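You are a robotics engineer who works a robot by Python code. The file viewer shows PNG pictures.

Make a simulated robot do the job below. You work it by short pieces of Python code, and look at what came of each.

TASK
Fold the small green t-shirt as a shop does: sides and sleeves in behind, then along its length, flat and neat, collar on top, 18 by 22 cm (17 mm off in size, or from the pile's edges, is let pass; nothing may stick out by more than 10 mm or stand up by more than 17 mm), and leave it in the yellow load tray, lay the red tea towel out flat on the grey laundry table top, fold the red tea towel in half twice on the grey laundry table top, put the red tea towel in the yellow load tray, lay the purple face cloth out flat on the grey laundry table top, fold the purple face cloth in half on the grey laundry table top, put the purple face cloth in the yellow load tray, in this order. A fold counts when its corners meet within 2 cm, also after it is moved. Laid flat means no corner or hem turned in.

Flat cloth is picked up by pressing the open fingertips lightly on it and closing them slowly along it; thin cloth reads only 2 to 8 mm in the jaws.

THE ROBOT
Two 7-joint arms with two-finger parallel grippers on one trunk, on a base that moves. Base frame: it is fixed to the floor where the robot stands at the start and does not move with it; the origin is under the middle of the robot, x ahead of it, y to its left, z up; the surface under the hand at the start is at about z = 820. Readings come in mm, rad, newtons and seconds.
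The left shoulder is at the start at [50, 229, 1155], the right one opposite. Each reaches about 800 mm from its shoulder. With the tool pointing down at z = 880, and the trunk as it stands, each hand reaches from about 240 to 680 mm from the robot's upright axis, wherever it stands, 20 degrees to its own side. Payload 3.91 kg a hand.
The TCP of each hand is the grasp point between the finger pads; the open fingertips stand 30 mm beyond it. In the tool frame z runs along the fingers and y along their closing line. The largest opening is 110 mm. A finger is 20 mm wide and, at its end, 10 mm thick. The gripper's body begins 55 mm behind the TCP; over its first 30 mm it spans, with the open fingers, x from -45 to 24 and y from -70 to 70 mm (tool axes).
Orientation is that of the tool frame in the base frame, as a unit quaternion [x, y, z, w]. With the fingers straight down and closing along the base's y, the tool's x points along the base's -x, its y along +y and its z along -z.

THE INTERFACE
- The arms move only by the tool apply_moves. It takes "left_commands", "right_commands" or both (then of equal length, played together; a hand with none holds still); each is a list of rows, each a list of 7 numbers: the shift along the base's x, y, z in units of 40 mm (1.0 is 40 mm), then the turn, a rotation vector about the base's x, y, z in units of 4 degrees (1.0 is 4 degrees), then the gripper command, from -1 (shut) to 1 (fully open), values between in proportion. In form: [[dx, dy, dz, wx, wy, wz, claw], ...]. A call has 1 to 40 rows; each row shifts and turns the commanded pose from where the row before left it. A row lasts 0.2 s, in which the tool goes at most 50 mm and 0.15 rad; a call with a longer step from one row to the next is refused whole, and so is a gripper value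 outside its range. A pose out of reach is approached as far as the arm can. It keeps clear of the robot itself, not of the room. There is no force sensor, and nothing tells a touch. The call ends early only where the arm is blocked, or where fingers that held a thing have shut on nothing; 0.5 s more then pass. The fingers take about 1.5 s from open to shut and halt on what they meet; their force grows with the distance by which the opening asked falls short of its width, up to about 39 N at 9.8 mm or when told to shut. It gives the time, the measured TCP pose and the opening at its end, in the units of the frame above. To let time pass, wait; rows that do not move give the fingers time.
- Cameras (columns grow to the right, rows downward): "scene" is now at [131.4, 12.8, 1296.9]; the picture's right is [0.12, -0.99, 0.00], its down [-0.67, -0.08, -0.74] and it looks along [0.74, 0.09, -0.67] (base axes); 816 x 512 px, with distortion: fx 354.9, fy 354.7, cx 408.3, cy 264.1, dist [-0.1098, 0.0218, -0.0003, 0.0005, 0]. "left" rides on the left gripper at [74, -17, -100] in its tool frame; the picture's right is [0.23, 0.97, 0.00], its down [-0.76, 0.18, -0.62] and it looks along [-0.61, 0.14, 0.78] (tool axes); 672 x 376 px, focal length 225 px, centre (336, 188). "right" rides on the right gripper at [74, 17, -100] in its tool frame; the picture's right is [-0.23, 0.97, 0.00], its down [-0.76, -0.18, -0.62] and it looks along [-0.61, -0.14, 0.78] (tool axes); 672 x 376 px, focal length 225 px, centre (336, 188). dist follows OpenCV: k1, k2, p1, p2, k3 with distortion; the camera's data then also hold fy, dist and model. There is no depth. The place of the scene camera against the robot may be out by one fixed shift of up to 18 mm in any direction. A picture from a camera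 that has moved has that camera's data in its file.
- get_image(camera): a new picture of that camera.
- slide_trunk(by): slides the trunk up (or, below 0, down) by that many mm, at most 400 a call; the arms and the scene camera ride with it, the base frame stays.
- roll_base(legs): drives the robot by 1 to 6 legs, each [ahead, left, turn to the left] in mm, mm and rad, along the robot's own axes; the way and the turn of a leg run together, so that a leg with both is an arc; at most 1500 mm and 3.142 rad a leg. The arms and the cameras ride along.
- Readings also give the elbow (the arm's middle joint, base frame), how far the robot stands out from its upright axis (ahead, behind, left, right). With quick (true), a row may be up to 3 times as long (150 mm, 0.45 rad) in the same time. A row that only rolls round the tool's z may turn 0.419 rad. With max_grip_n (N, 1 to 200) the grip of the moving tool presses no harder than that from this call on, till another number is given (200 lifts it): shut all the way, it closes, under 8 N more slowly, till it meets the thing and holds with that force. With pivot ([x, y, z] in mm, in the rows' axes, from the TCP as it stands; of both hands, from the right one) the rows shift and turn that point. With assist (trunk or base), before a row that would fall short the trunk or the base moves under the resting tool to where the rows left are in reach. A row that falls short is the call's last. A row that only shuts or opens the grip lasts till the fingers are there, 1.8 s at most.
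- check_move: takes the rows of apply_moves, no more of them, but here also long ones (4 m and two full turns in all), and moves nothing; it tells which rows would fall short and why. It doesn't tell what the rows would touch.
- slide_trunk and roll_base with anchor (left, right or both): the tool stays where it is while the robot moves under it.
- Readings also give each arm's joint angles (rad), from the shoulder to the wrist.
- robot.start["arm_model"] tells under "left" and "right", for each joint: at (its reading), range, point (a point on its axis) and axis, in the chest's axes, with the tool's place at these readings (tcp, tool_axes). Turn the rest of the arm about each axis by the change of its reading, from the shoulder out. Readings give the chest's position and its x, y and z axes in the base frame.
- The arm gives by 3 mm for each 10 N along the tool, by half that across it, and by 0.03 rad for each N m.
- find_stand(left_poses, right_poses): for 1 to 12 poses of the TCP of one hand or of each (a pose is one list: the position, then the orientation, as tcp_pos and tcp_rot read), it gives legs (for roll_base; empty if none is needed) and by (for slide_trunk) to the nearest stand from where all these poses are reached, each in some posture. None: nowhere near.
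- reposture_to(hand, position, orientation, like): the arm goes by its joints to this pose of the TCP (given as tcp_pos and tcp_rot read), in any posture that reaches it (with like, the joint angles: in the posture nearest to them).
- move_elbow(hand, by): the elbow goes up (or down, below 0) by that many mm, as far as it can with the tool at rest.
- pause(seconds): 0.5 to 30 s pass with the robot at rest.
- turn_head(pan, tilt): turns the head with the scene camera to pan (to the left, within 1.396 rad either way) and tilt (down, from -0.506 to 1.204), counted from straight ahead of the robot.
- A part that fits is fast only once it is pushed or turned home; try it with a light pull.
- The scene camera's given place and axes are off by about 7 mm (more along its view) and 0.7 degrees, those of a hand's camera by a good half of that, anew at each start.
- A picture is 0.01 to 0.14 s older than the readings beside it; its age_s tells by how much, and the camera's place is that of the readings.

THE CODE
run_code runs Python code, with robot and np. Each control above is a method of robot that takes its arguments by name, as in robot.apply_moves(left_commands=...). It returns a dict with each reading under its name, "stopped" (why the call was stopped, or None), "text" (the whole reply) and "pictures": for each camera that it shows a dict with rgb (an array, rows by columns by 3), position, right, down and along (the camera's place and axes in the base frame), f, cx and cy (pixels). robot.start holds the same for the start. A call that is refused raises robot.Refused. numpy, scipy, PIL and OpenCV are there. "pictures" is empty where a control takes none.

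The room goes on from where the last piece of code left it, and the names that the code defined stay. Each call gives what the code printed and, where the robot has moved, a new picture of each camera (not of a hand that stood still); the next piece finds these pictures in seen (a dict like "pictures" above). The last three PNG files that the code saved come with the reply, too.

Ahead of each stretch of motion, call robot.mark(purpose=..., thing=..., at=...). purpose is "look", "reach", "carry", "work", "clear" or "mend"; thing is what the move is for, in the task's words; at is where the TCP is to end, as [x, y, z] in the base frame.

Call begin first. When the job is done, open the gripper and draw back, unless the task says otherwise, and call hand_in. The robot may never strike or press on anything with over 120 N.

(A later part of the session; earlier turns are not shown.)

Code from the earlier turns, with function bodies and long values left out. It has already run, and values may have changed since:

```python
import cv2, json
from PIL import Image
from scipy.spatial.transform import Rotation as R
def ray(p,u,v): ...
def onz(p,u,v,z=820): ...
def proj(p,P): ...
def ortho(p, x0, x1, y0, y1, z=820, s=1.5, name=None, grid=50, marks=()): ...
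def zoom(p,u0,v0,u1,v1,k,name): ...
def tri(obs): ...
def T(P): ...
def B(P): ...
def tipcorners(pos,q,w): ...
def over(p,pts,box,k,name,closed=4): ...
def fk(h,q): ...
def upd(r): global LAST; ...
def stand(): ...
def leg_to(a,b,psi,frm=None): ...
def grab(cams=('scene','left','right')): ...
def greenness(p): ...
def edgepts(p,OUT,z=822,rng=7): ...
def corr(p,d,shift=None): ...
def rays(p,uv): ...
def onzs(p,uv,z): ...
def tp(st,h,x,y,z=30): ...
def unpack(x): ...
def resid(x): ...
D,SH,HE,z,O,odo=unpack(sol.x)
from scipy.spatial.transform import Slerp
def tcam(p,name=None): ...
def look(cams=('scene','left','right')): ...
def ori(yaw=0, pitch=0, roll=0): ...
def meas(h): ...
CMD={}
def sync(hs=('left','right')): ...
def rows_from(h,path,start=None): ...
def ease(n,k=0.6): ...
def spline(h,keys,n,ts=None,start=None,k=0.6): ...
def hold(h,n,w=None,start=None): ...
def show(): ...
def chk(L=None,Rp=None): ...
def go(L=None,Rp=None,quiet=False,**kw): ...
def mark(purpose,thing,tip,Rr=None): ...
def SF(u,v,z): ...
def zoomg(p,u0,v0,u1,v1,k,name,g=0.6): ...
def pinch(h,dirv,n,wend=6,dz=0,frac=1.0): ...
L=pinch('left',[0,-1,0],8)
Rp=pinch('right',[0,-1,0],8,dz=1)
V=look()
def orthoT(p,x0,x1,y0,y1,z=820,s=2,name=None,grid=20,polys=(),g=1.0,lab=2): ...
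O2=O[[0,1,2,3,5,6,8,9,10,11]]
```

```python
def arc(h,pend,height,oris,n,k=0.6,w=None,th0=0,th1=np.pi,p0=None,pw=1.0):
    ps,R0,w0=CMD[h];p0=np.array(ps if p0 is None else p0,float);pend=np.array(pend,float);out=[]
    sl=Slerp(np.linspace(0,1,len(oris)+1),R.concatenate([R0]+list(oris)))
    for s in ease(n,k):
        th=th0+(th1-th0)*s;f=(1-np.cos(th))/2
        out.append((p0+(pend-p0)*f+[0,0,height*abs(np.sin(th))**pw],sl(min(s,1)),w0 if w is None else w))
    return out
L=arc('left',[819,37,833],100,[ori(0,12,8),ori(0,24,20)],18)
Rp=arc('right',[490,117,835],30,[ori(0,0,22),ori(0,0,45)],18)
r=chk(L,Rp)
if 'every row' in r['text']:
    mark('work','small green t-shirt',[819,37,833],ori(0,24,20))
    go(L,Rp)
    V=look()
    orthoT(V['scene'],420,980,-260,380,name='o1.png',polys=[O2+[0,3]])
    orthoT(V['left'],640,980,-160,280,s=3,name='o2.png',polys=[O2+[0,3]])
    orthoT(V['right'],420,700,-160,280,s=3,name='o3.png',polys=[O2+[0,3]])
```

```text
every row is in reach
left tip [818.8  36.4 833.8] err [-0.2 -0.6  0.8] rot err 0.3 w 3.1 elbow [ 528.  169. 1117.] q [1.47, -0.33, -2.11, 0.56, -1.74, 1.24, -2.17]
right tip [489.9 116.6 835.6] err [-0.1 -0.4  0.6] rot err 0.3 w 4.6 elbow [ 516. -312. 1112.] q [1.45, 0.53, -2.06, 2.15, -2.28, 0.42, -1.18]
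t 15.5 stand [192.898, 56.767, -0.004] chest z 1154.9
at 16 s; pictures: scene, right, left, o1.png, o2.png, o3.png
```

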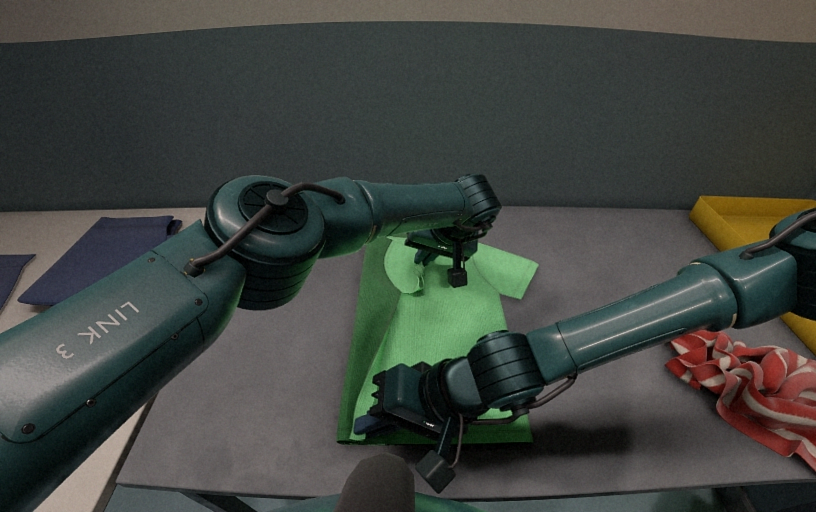

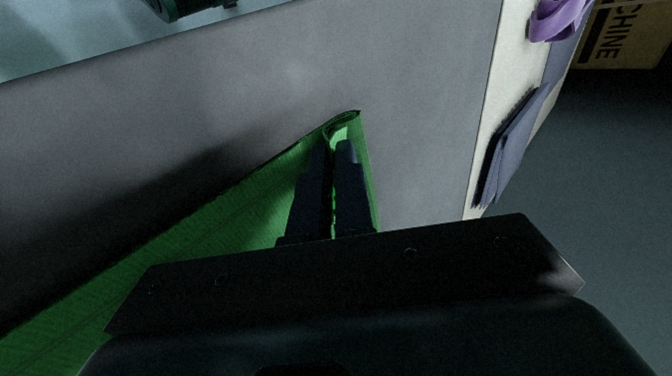

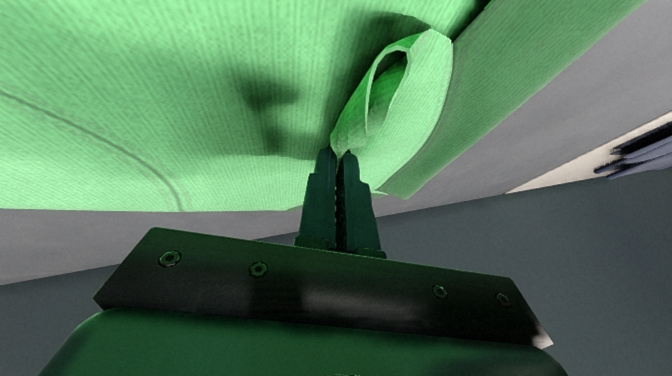

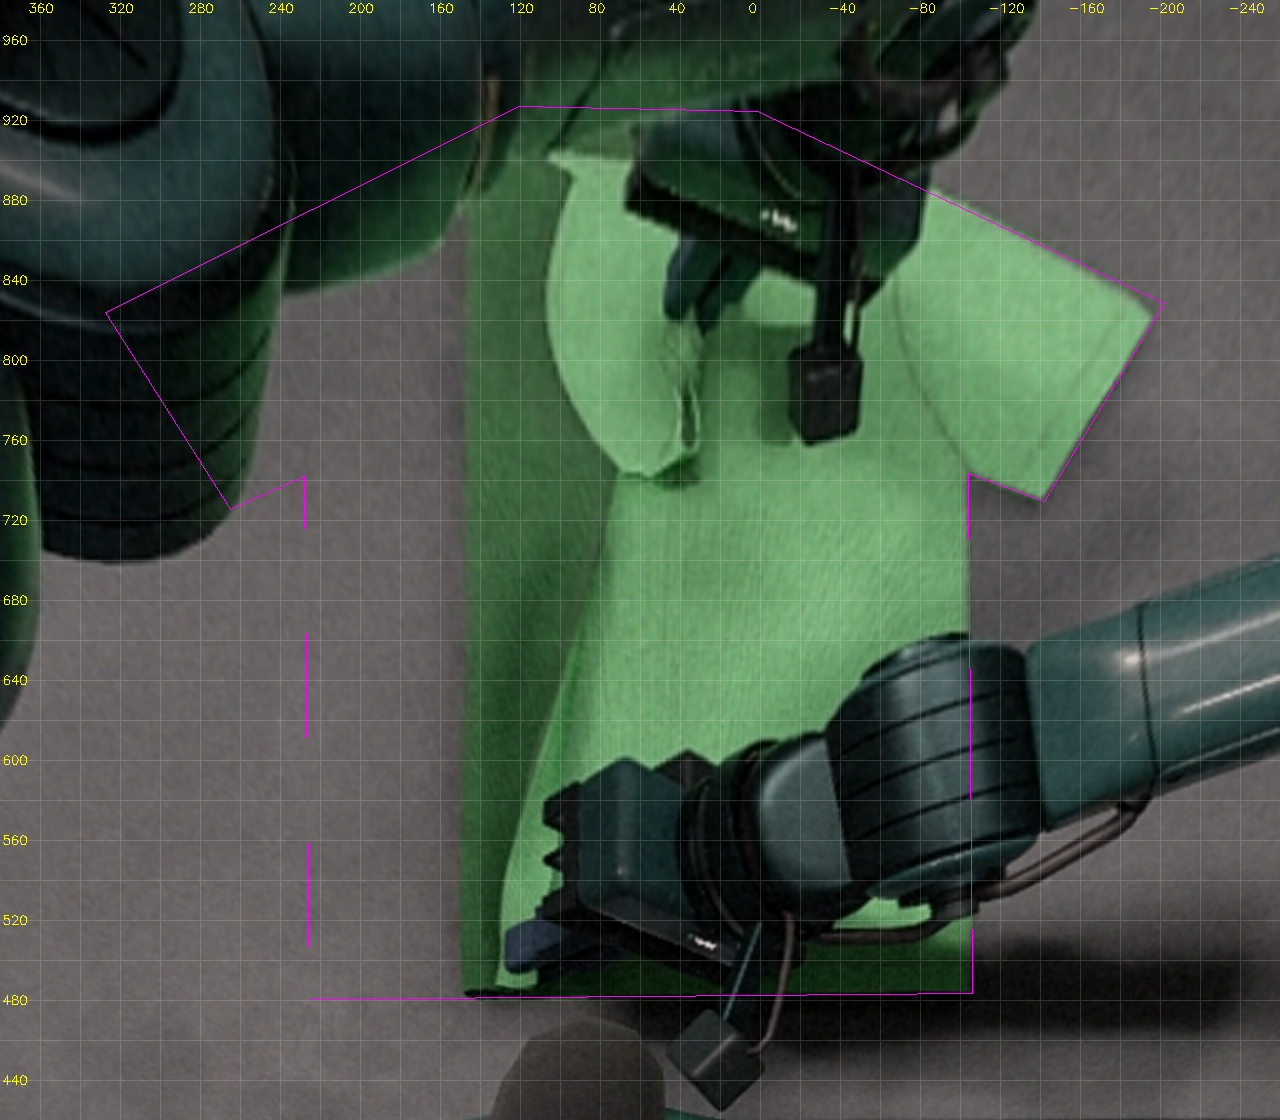

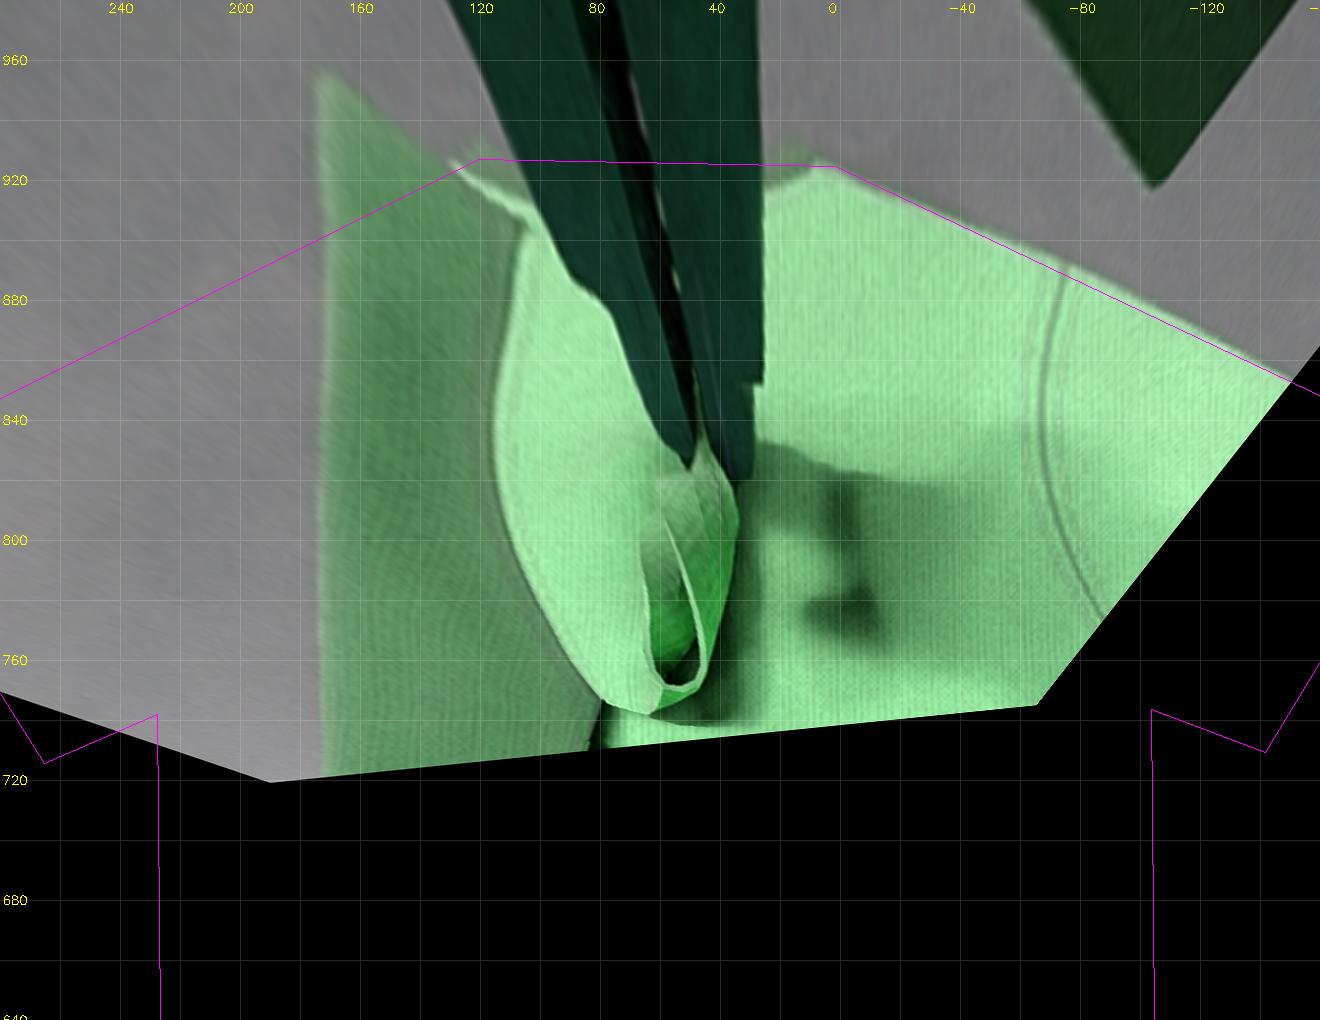

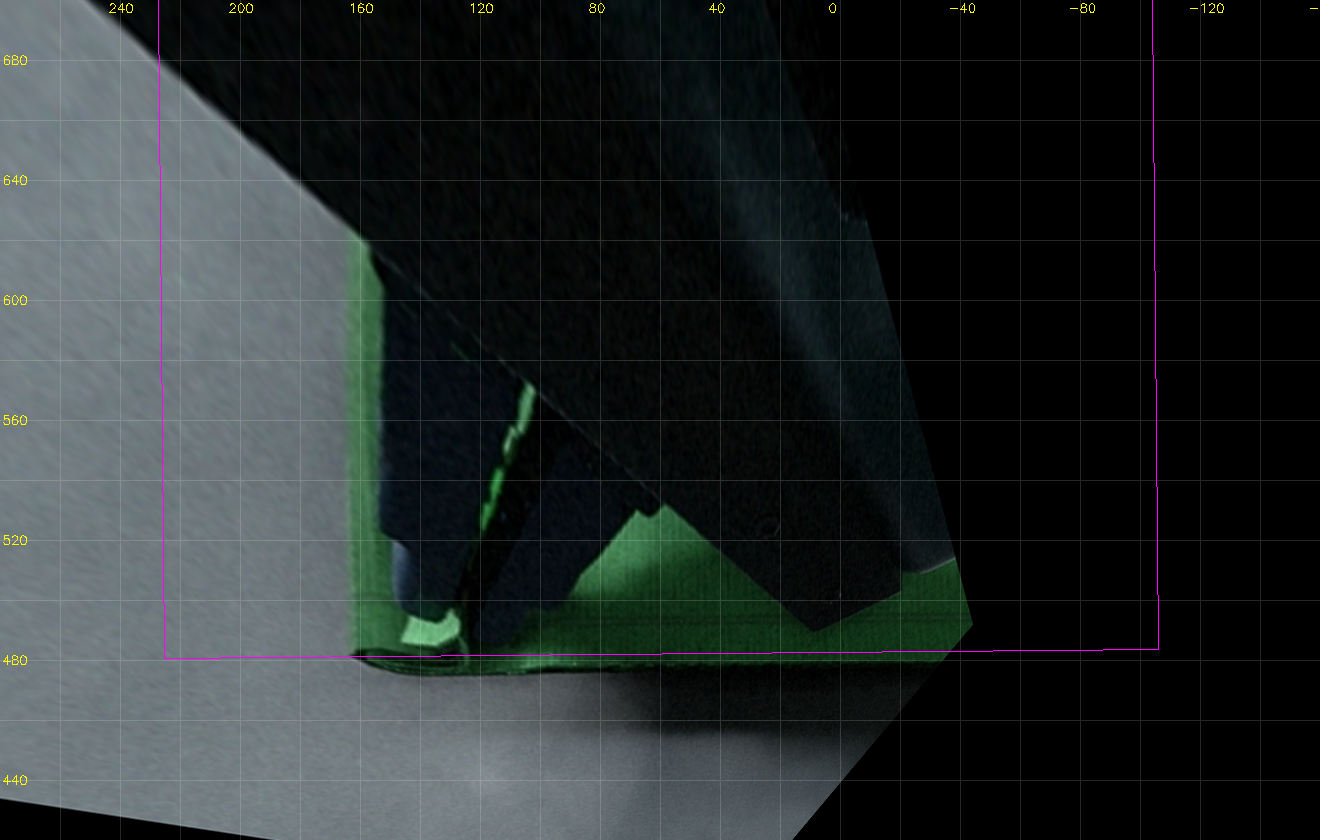

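```python
mark('clear','small green t-shirt',[800,-20,930],ori(0,20,5))
oL=CMD['left'][1];oR=CMD['right'][1]
L=spline('left',[([819,45,831],oL,0)],3);Rp=spline('right',[([490,121,834],oR,0)],3)
L+=[(np.array([819,42,833]),oL,14),(np.array([819,39,835]),oL,22)];Rp+=[(np.array([490,119,837]),oR,14),(np.array([490,117,839]),oR,20)]
L+=spline('left',[([814,15,855],ori(0,26,14),24),([770,30,960],ori(0,20,0),30)],10,start=L[-1])
Rp+=spline('right',[([490,92,862],oR,22),([520,-60,960],ori(0,0,10),34)],10,start=Rp[-1])
r=chk(L,Rp)
if 'every row' in r['text']:
    go(L,Rp)
    V=look()
    orthoT(V['scene'],420,980,-260,380,name='o1.png',polys=[O2+[0,3]])
    orthoT(V['left'],640,980,-160,280,s=3,name='o2.png',polys=[O2+[0,3]])
    orthoT(V['right'],420,700,-160,280,s=3,name='o3.png',polys=[O2+[0,3]])
```

```text
every row is in reach
left tip [769.5  30.2 960.4] err [-0.5  0.2  0.4] rot err 0.2 w 30.4 elbow [ 547.  290. 1213.] q [1.78, 0.07, -1.84, 1.24, -1.62, 1.25, -1.94]
right tip [520.3 -59.9 960.7] err [0.3 0.1 0.7] rot err 0.2 w 33.4 elbow [ 443. -368. 1288.] q [2.21, 0.74, -2.17, 2.29, -1.26, 1.0, -1.8]
t 19.9 stand [192.986, 56.657, -0.004] chest z 1154.1
at 20 s; pictures: scene, right, left, o1.png, o2.png, o3.png
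```

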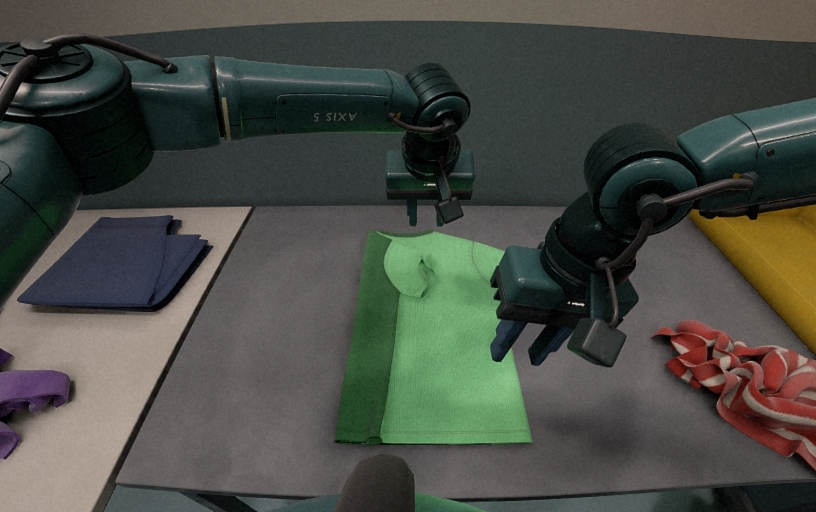

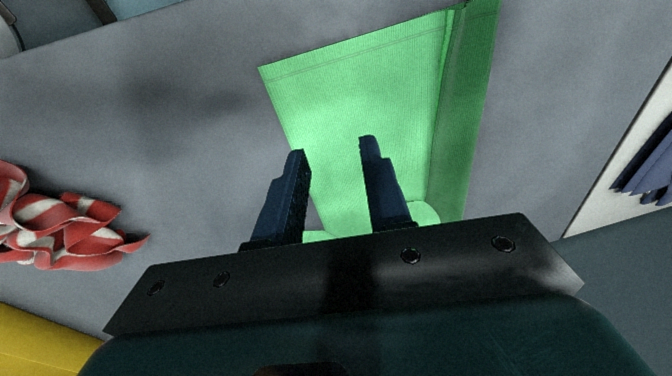

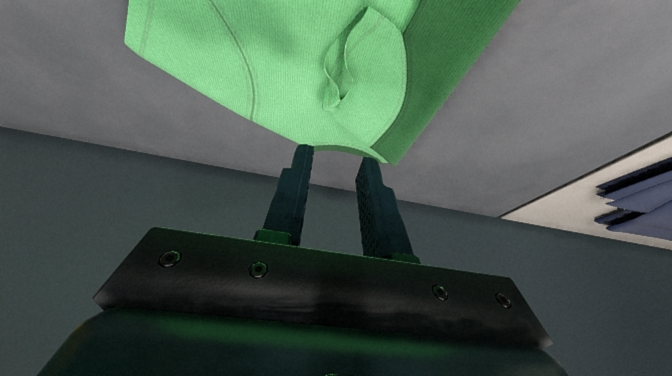

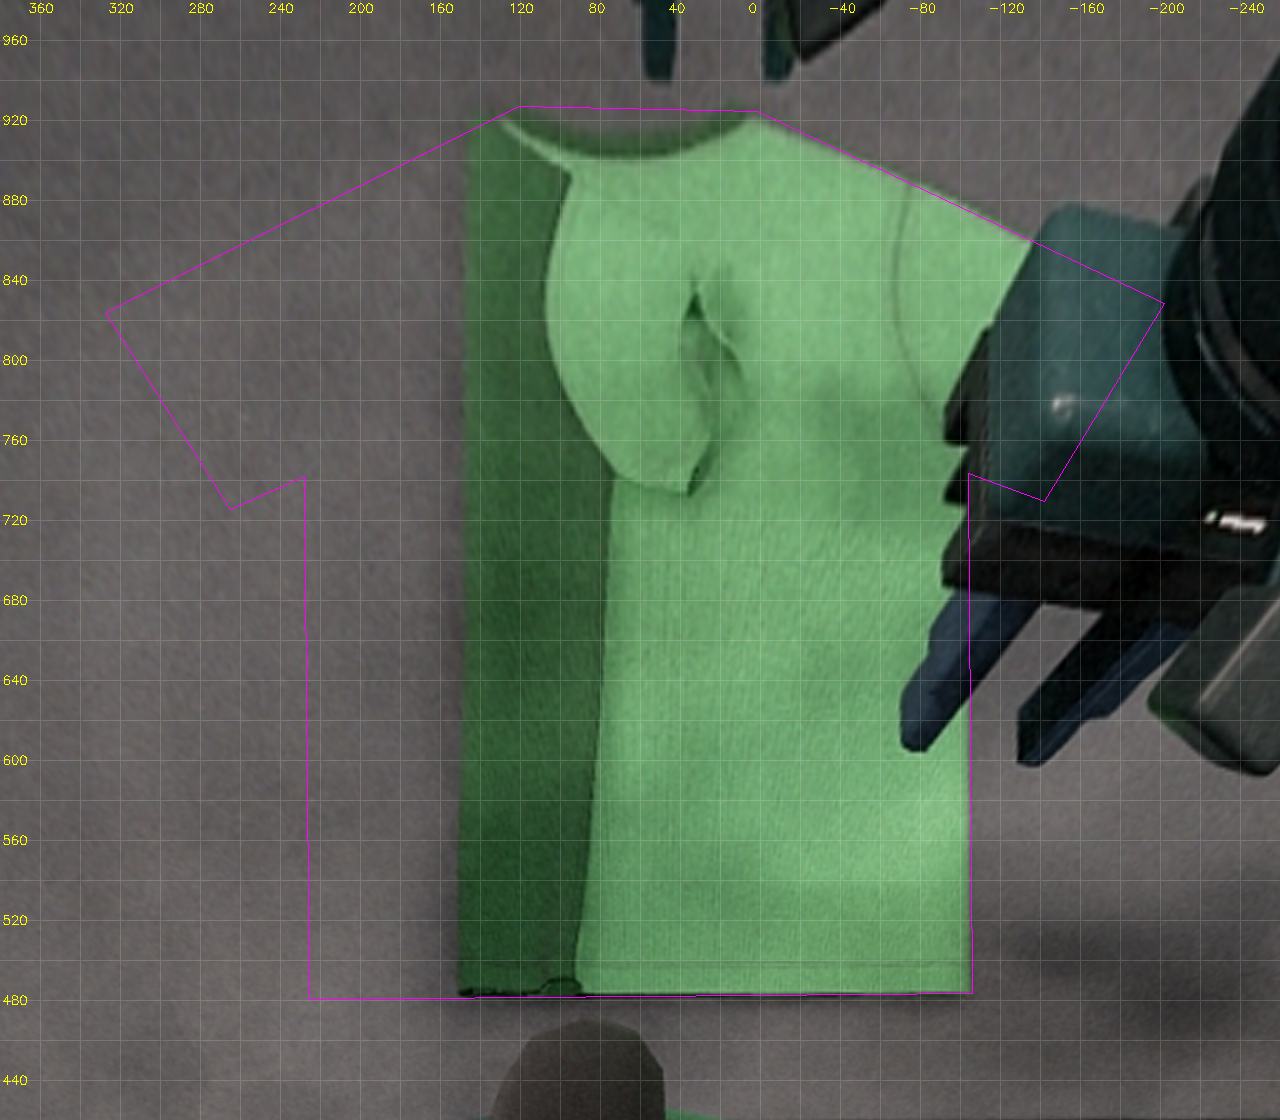

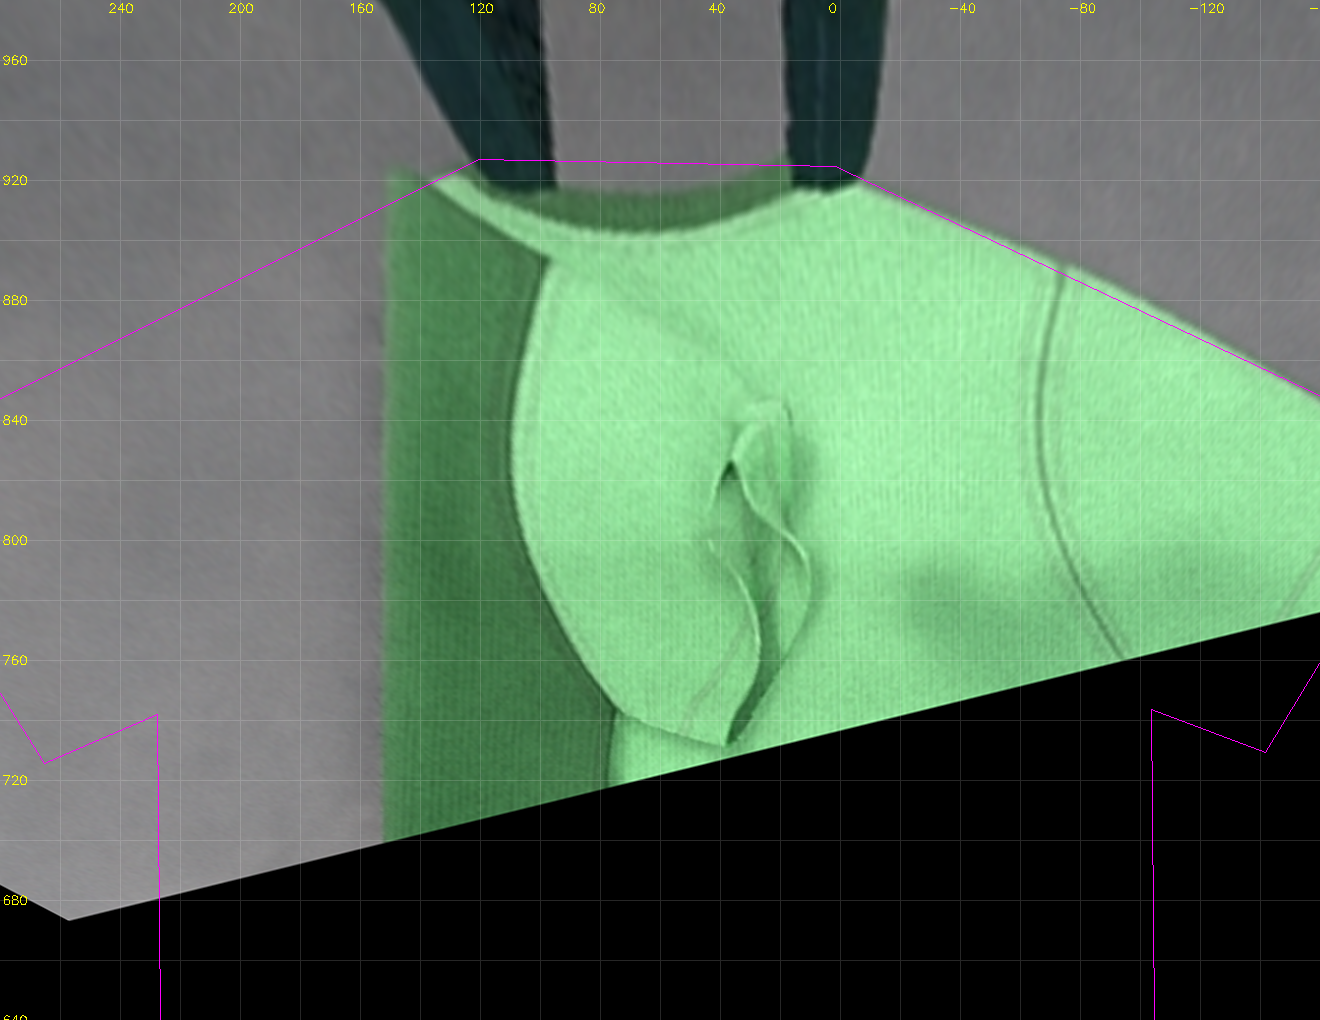

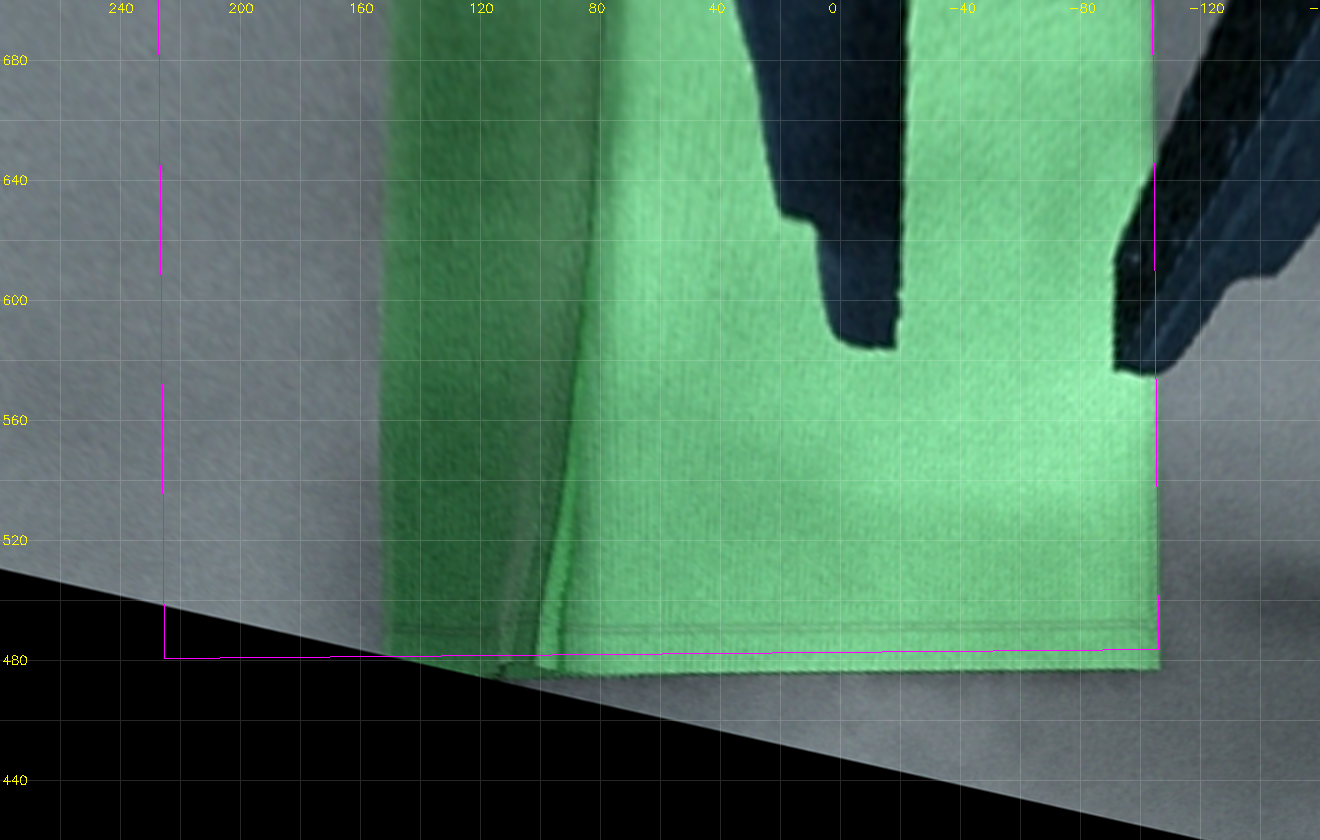

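```python
zoomg(V['left'],290,0,430,170,7,'z1.png',1.6);zoomg(V['scene'],350,220,470,320,9,'z2.png',1.2);zoomg(V['scene'],325,400,425,450,10,'z3.png',0.7)
V1=V
```

```text
at 20 s; pictures: z1.png, z2.png, z3.png
```

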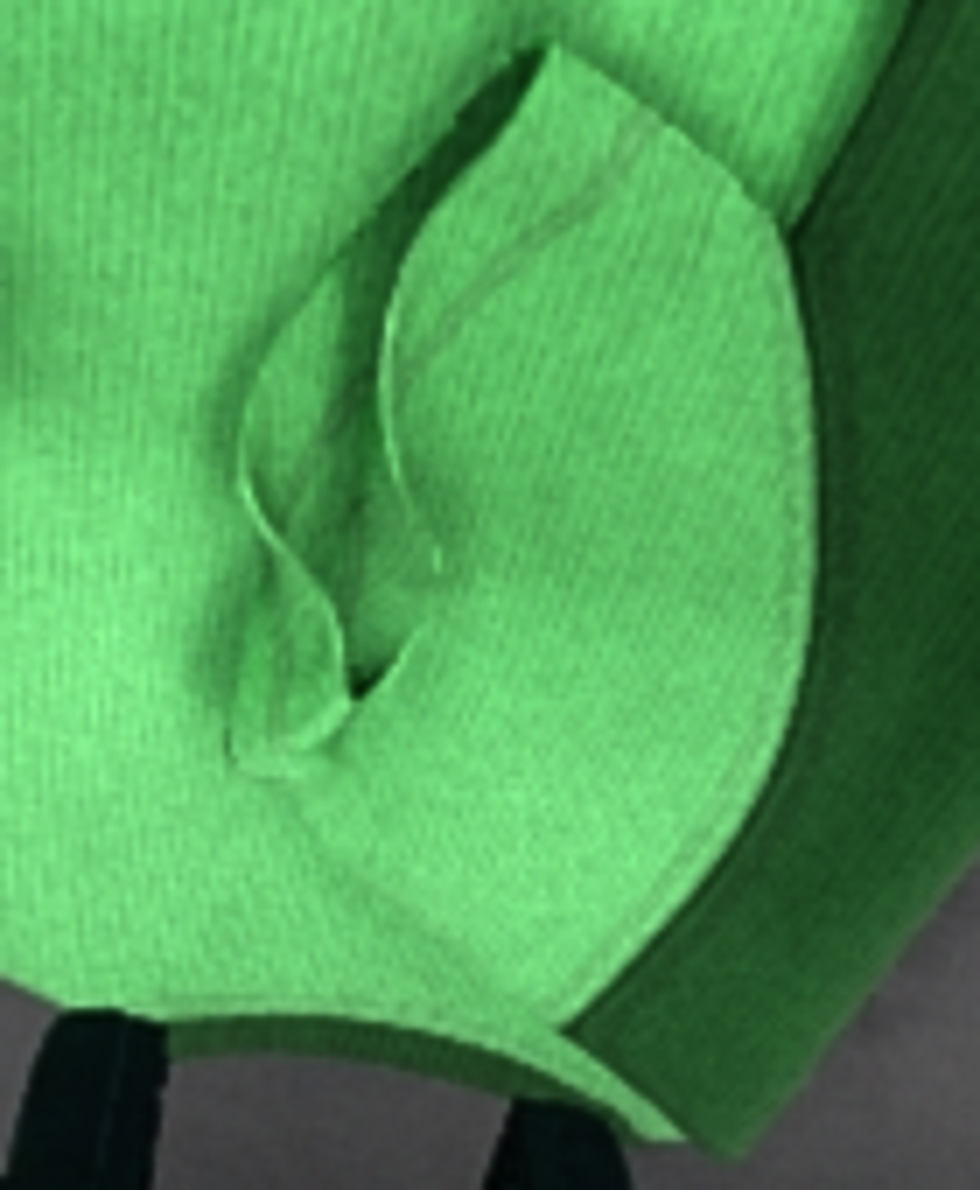

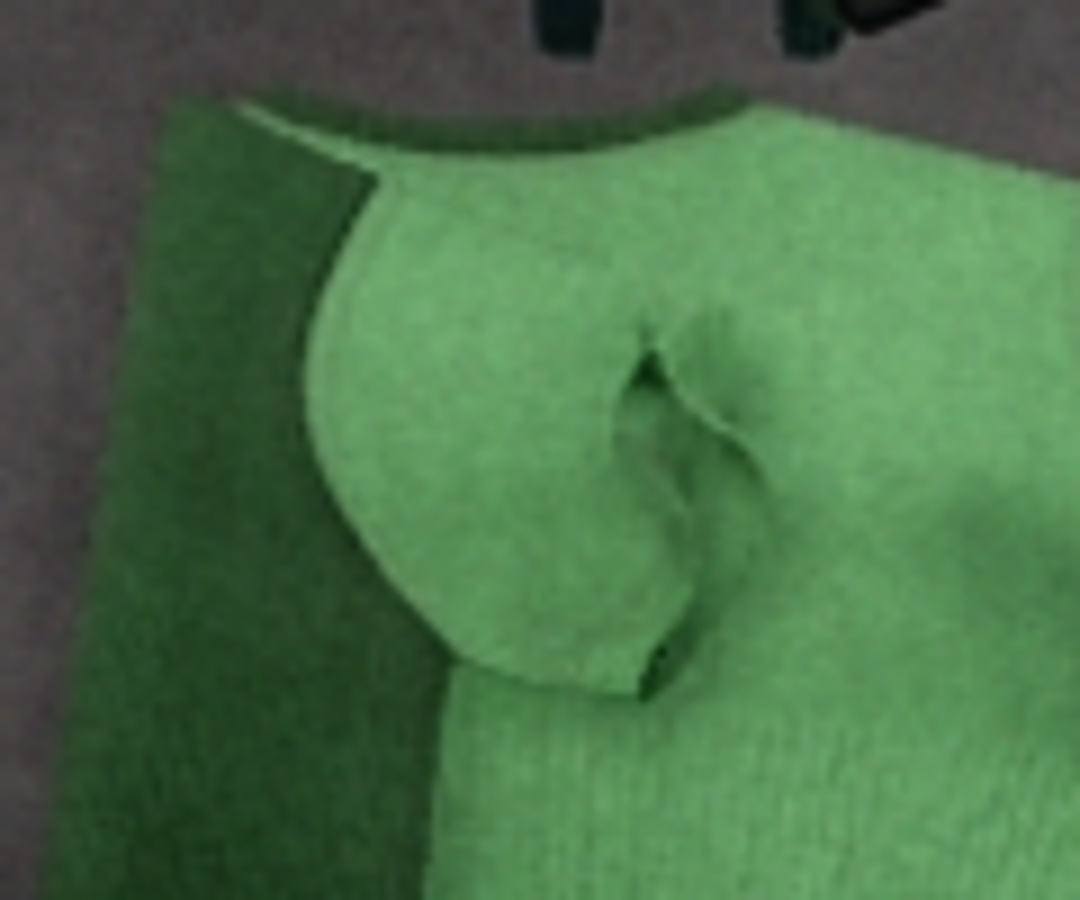

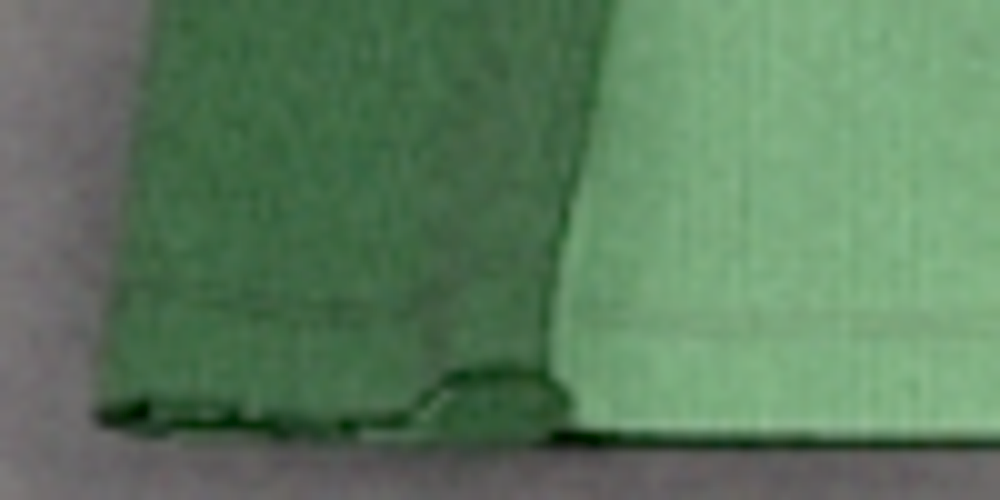

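```python
for a,b in(((340.2,99.5),(422,258.4)),((368.5,6),(420.8,296.8)),((324,62),(435,275))):
    print(tri([(V['left'],*a),(V['scene'],*b)]))
for z in(825,830,835,840): print(z,onz(V['left'],340.2,99.5,z),onz(V['left'],323,108,z),onz(V['left'],352,82,z))
print(V['left']['position'],V['scene']['position'])
```

```text
(array([808.7,  33.7, 843.3]), [array([-0.4, -0.4]), array([-0.3, -0.2])])
(array([729.6,  37.1, 825.1]), [array([-1. , -0.8]), array([-0.6, -0.2])])
(array([785.9,   9.5, 822.4]), [array([-0.7, -0.4]), array([-0.4, -0.1])])
825 [822.8  36.  825. ] [840.2  18.5 825. ] [798.   43.3 825. ]
830 [819.1  35.5 830. ] [836.1  18.4 830. ] [794.8  42.6 830. ]
835 [815.3  35.  835. ] [832.   18.3 835. ] [791.7  42.  835. ]
840 [811.6  34.5 840. ] [827.9  18.2 840. ] [788.5  41.3 840. ]
[ 655.1   13.6 1049.8] [ 319.3   53.8 1288.8]
at 20 s; pictures: none, as the robot has not moved
```

```python
mark('work','small green t-shirt',[820,-22,828],ori(0,18,0))
o=ori(0,18,0)
L=spline('left',[([812,66,860],o,14),([815,66,829.5],o,14)],7)
L+=spline('left',[([821,-22,828.5],o,14)],8,start=L[-1],k=0.4)
L+=spline('left',[([815,-32,850],o,18),([740,-20,930],ori(0,12,0),26)],6,start=L[-1])
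Rp=spline('right',[([700,-230,960],ori(0,5,0),30),([790,-215,900],ori(0,5,0),30)],21)
r=chk(L,Rp)
if 'every row' in r['text']:
    go(L,Rp)
    V=look()
    orthoT(V['left'],640,980,-160,280,s=3,name='o2.png',polys=[O2+[0,3]])
    orthoT(V['right'],640,980,-260,180,s=3,name='o3.png',polys=[O2+[0,3]])
```

```text
every row is in reach
left tip [740.2 -20.1 931. ] err [ 0.2 -0.1  1. ] rot err 0.3 w 26.0 elbow [ 549.  241. 1186.] q [1.68, -0.08, -1.8, 1.07, -1.55, 1.33, -1.98]
right tip [ 789.9 -215.2  900.1] err [-0.1 -0.2  0.1] rot err 0.2 w 30.2 elbow [ 506. -332. 1198.] q [1.77, 0.6, -2.08, 1.16, -1.29, 1.21, -2.65]
t 24.6 stand [192.986, 56.657, -0.004] chest z 1155.7
at 25 s; pictures: scene, right, left, o2.png, o3.png
```

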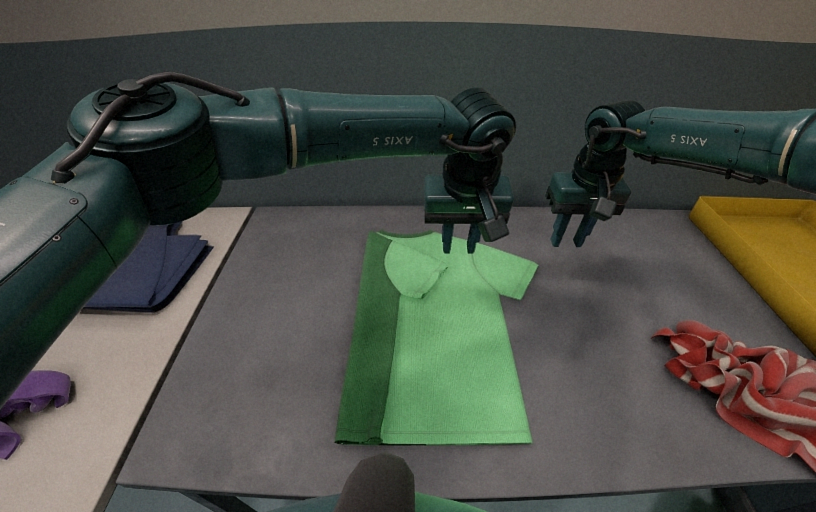

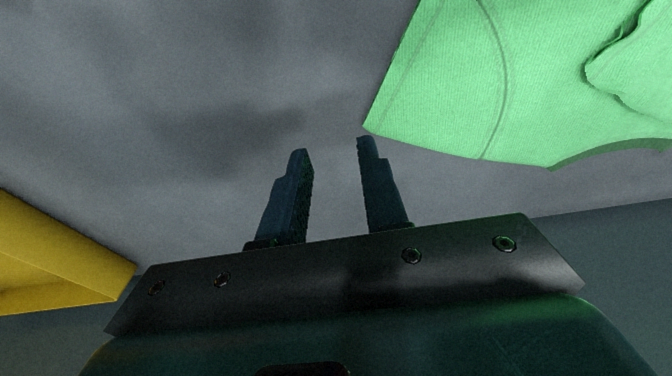

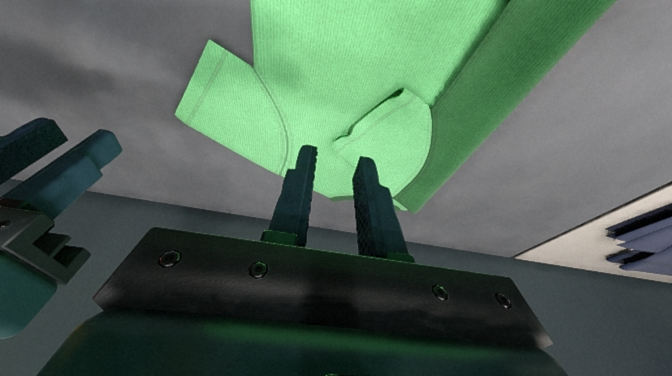

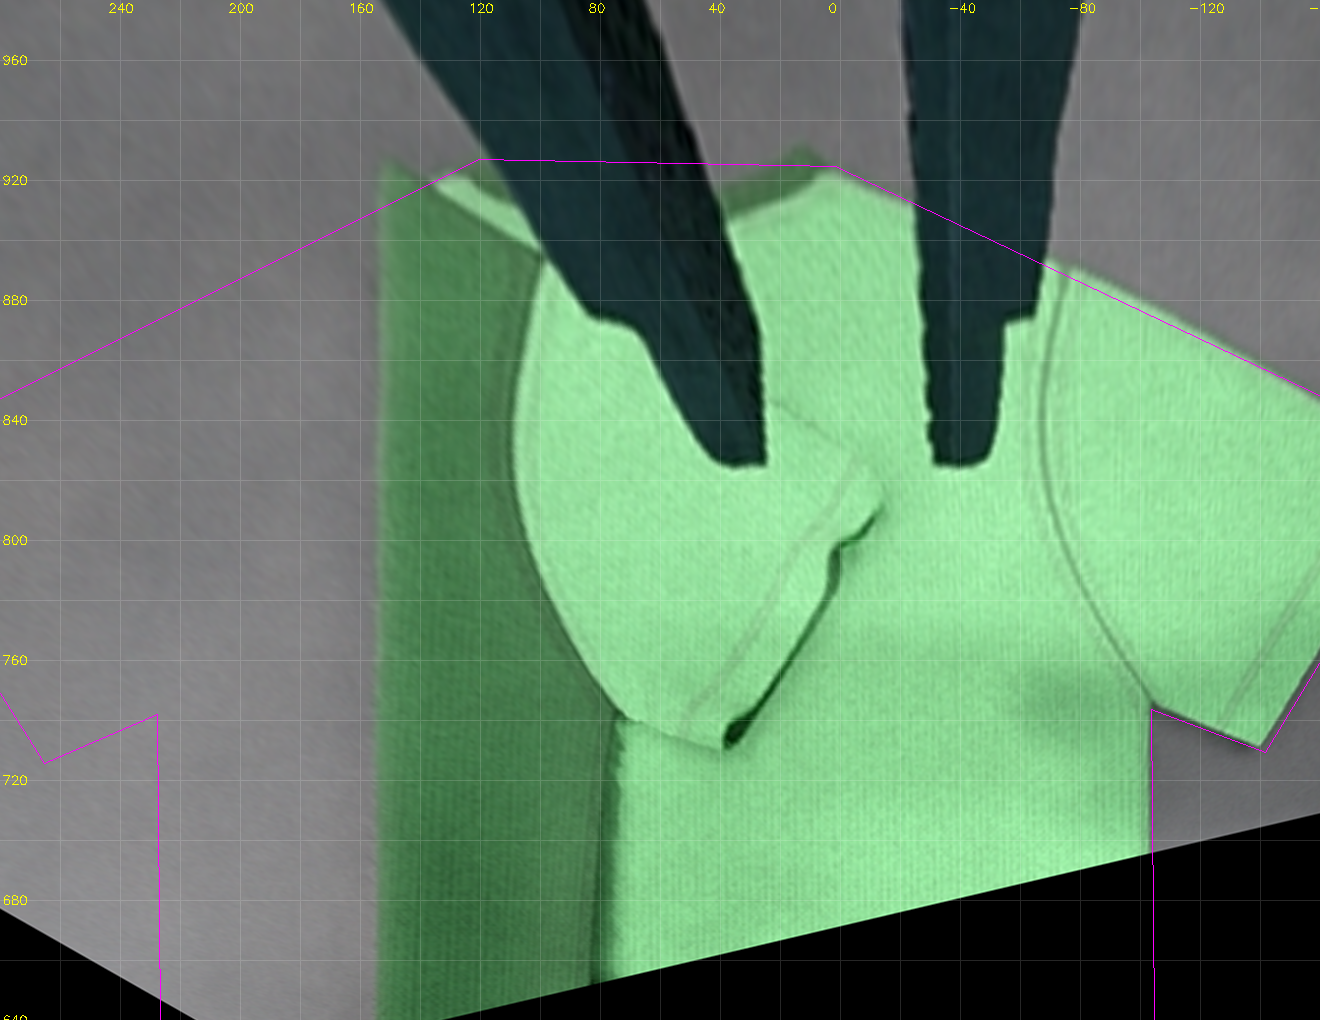

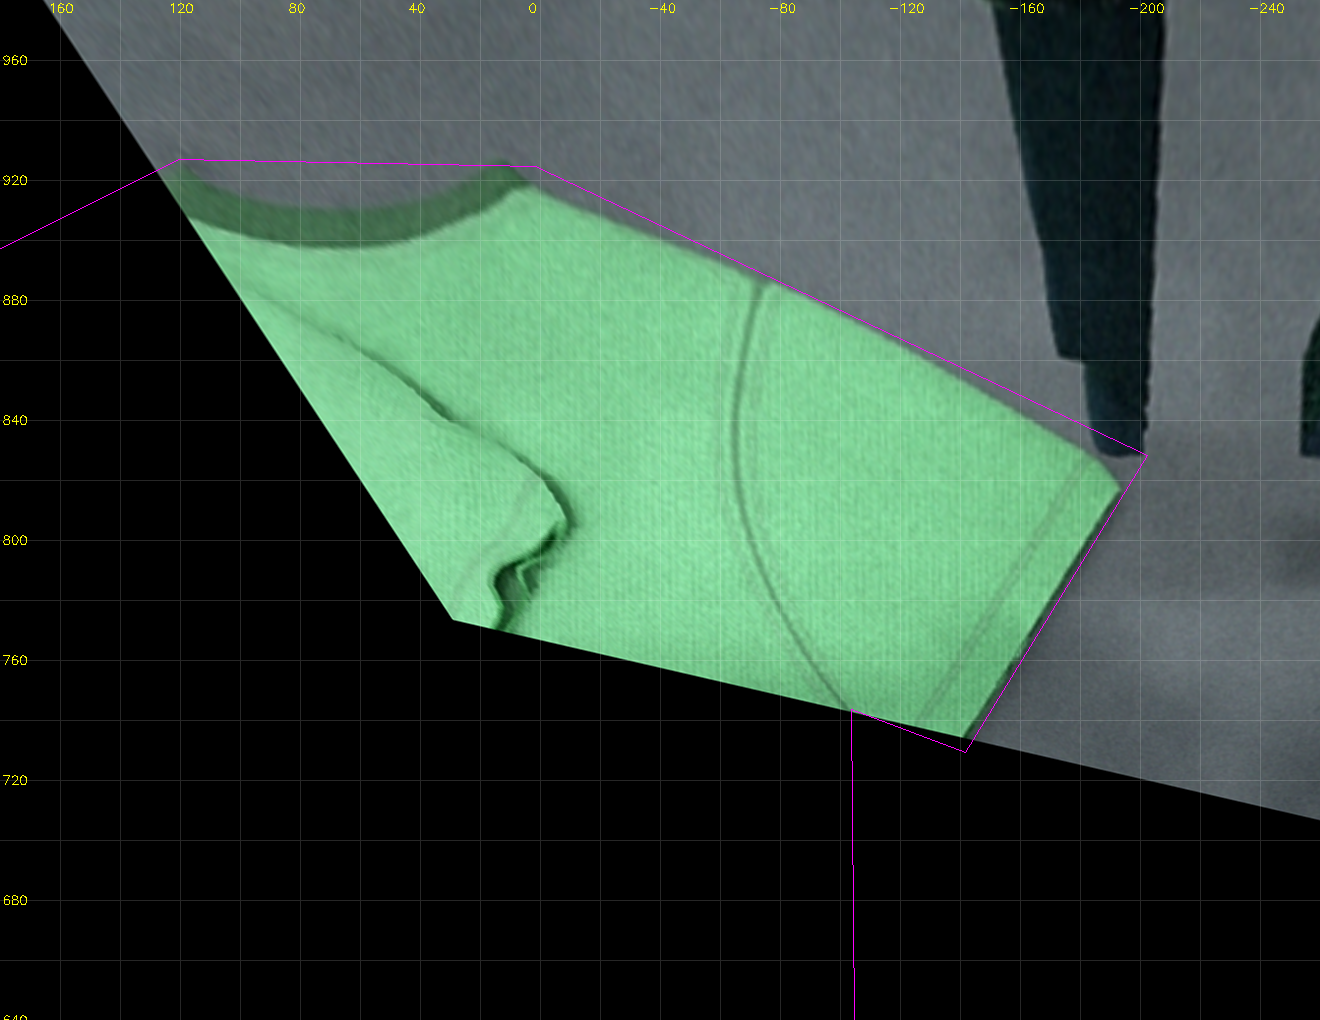

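```python
mark('reach','small green t-shirt',[816,-164,820])
L=spline('left',[([600,-60,915],ori(0,4,0),30),([500,-83,870],ori(0,0,0),30),([497,-83,840],ori(0,0,0),30)],11)
Rp=spline('right',[([816,-164,840],ori(0,5,0),34)],11)
r=chk(L,Rp)
if 'every row' in r['text']:
    go(L,Rp)
    V=look()
    orthoT(V['right'],740,900,-250,-90,s=5,name='o1.png',lab=1);orthoT(V['left'],430,590,-160,0,s=5,name='o2.png',lab=1,g=0.7)
```

```text
every row is in reach
left tip [497.4 -83.2 841. ] err [ 0.4 -0.2  1. ] rot err 0.2 w 29.0 elbow [ 541.  201. 1152.] q [1.58, -0.22, -1.88, 1.58, -1.56, 1.26, -1.35]
right tip [ 816.1 -164.5  840. ] err [ 0.1 -0.5  0. ] rot err 0.1 w 33.4 elbow [ 536. -275. 1160.] q [1.62, 0.39, -2.09, 0.94, -1.26, 1.13, -2.66]
t 27.3 stand [192.986, 56.657, -0.004] chest z 1154.8
at 27 s; pictures: scene, right, left, o1.png, o2.png
```

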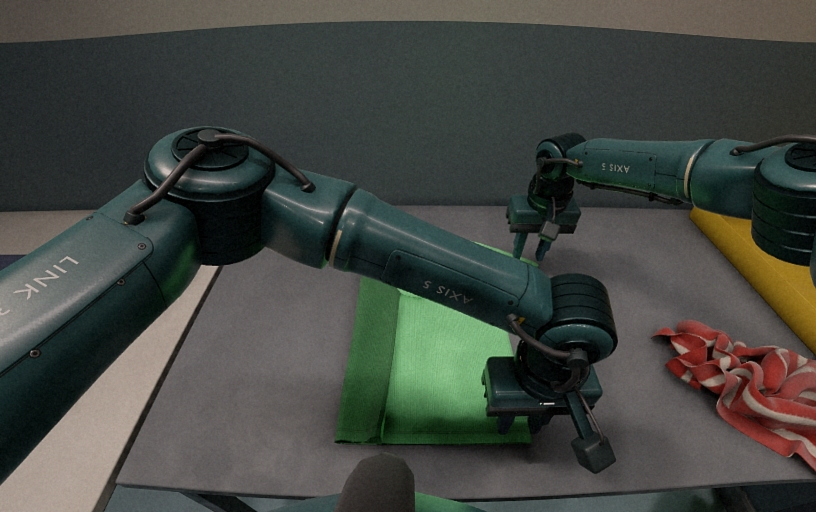

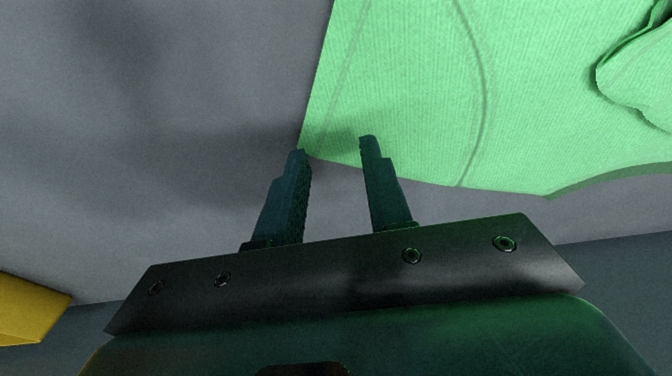

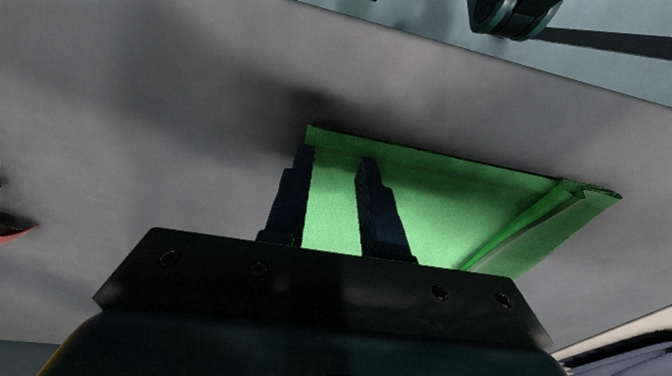

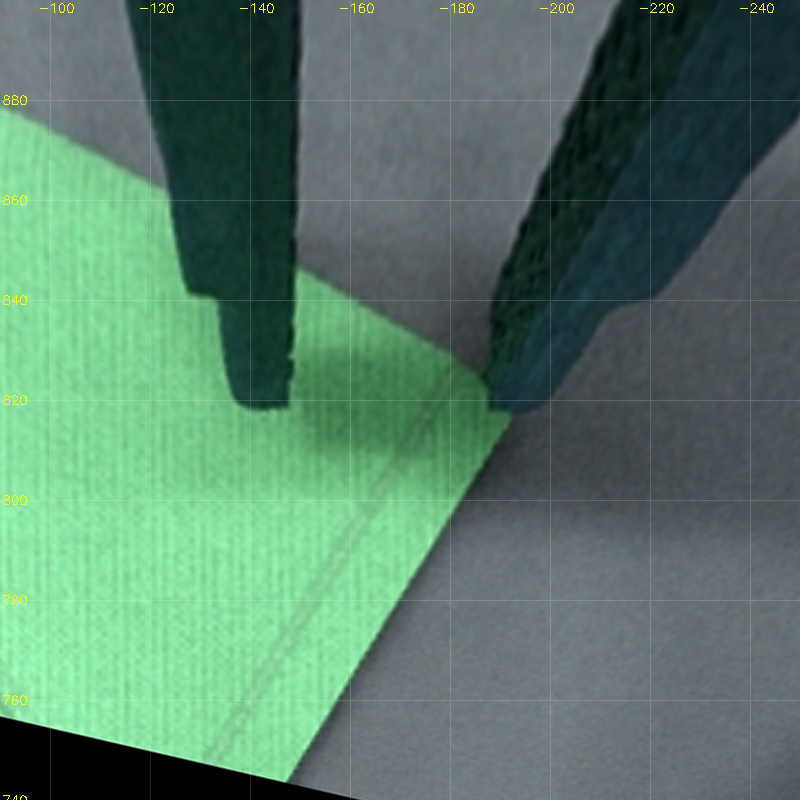

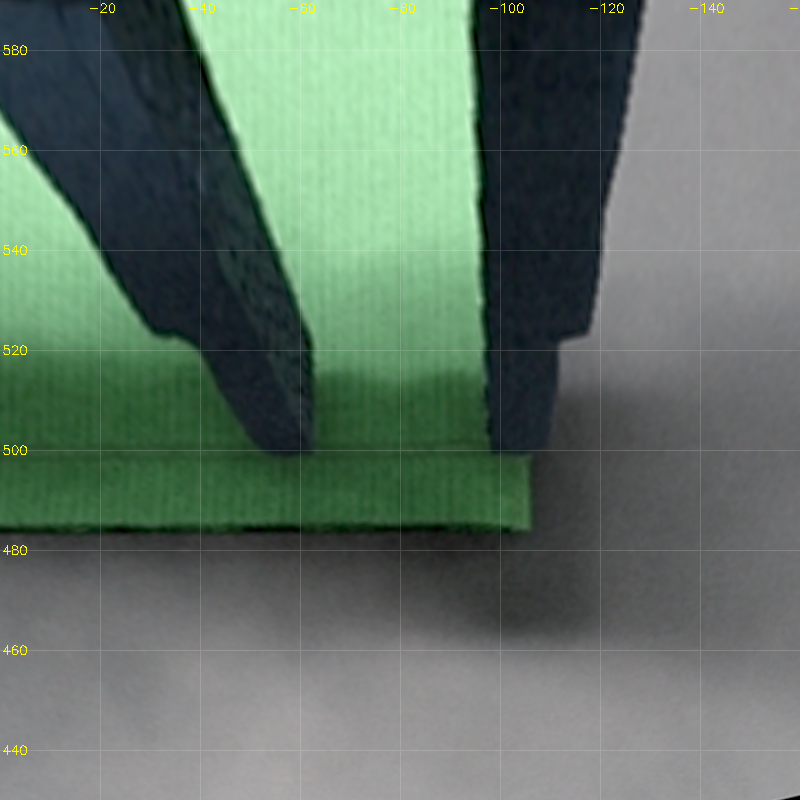

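```python
VK=V
L=spline('left',[([498,-83,818.5],ori(0,0,0),30)],4)
Rp=spline('right',[([816,-163,820],ori(0,5,0),34)],4)
go(L,Rp)
errs={h:meas(h)[0][2]-CMD[h][0][2] for h in CMD}
print(errs)
if min(errs.values())>1.3:
    mark('work','small green t-shirt',[816,-149,820])
    go(pinch('left',[0,1,0],8,dz=max(0,errs['left']-2.6)),pinch('right',[0,1,0],8,dz=max(0,errs['right']-2.6)))
V=look()
orthoT(V['scene'],420,980,-260,380,name='o1.png',polys=[O2+[0,3]])
```

```text
left tip [497.9 -82.9 821.3] err [-0.1  0.1  2.8] rot err 0.2 w 29.2 elbow [ 540.  198. 1141.] q [1.55, -0.23, -1.92, 1.55, -1.59, 1.23, -1.36]
right tip [ 816.  -163.7  821.2] err [-0.  -0.7  1.2] rot err 0.1 w 33.4 elbow [ 538. -271. 1148.] q [1.58, 0.38, -2.09, 0.91, -1.27, 1.1, -2.67]
t 28.5 stand [192.898, 56.767, -0.004] chest z 1154.9
{'left': np.float64(2.8001198898211896), 'right': np.float64(1.2165991417424493)}
at 29 s; pictures: scene, right, left, o1.png
```

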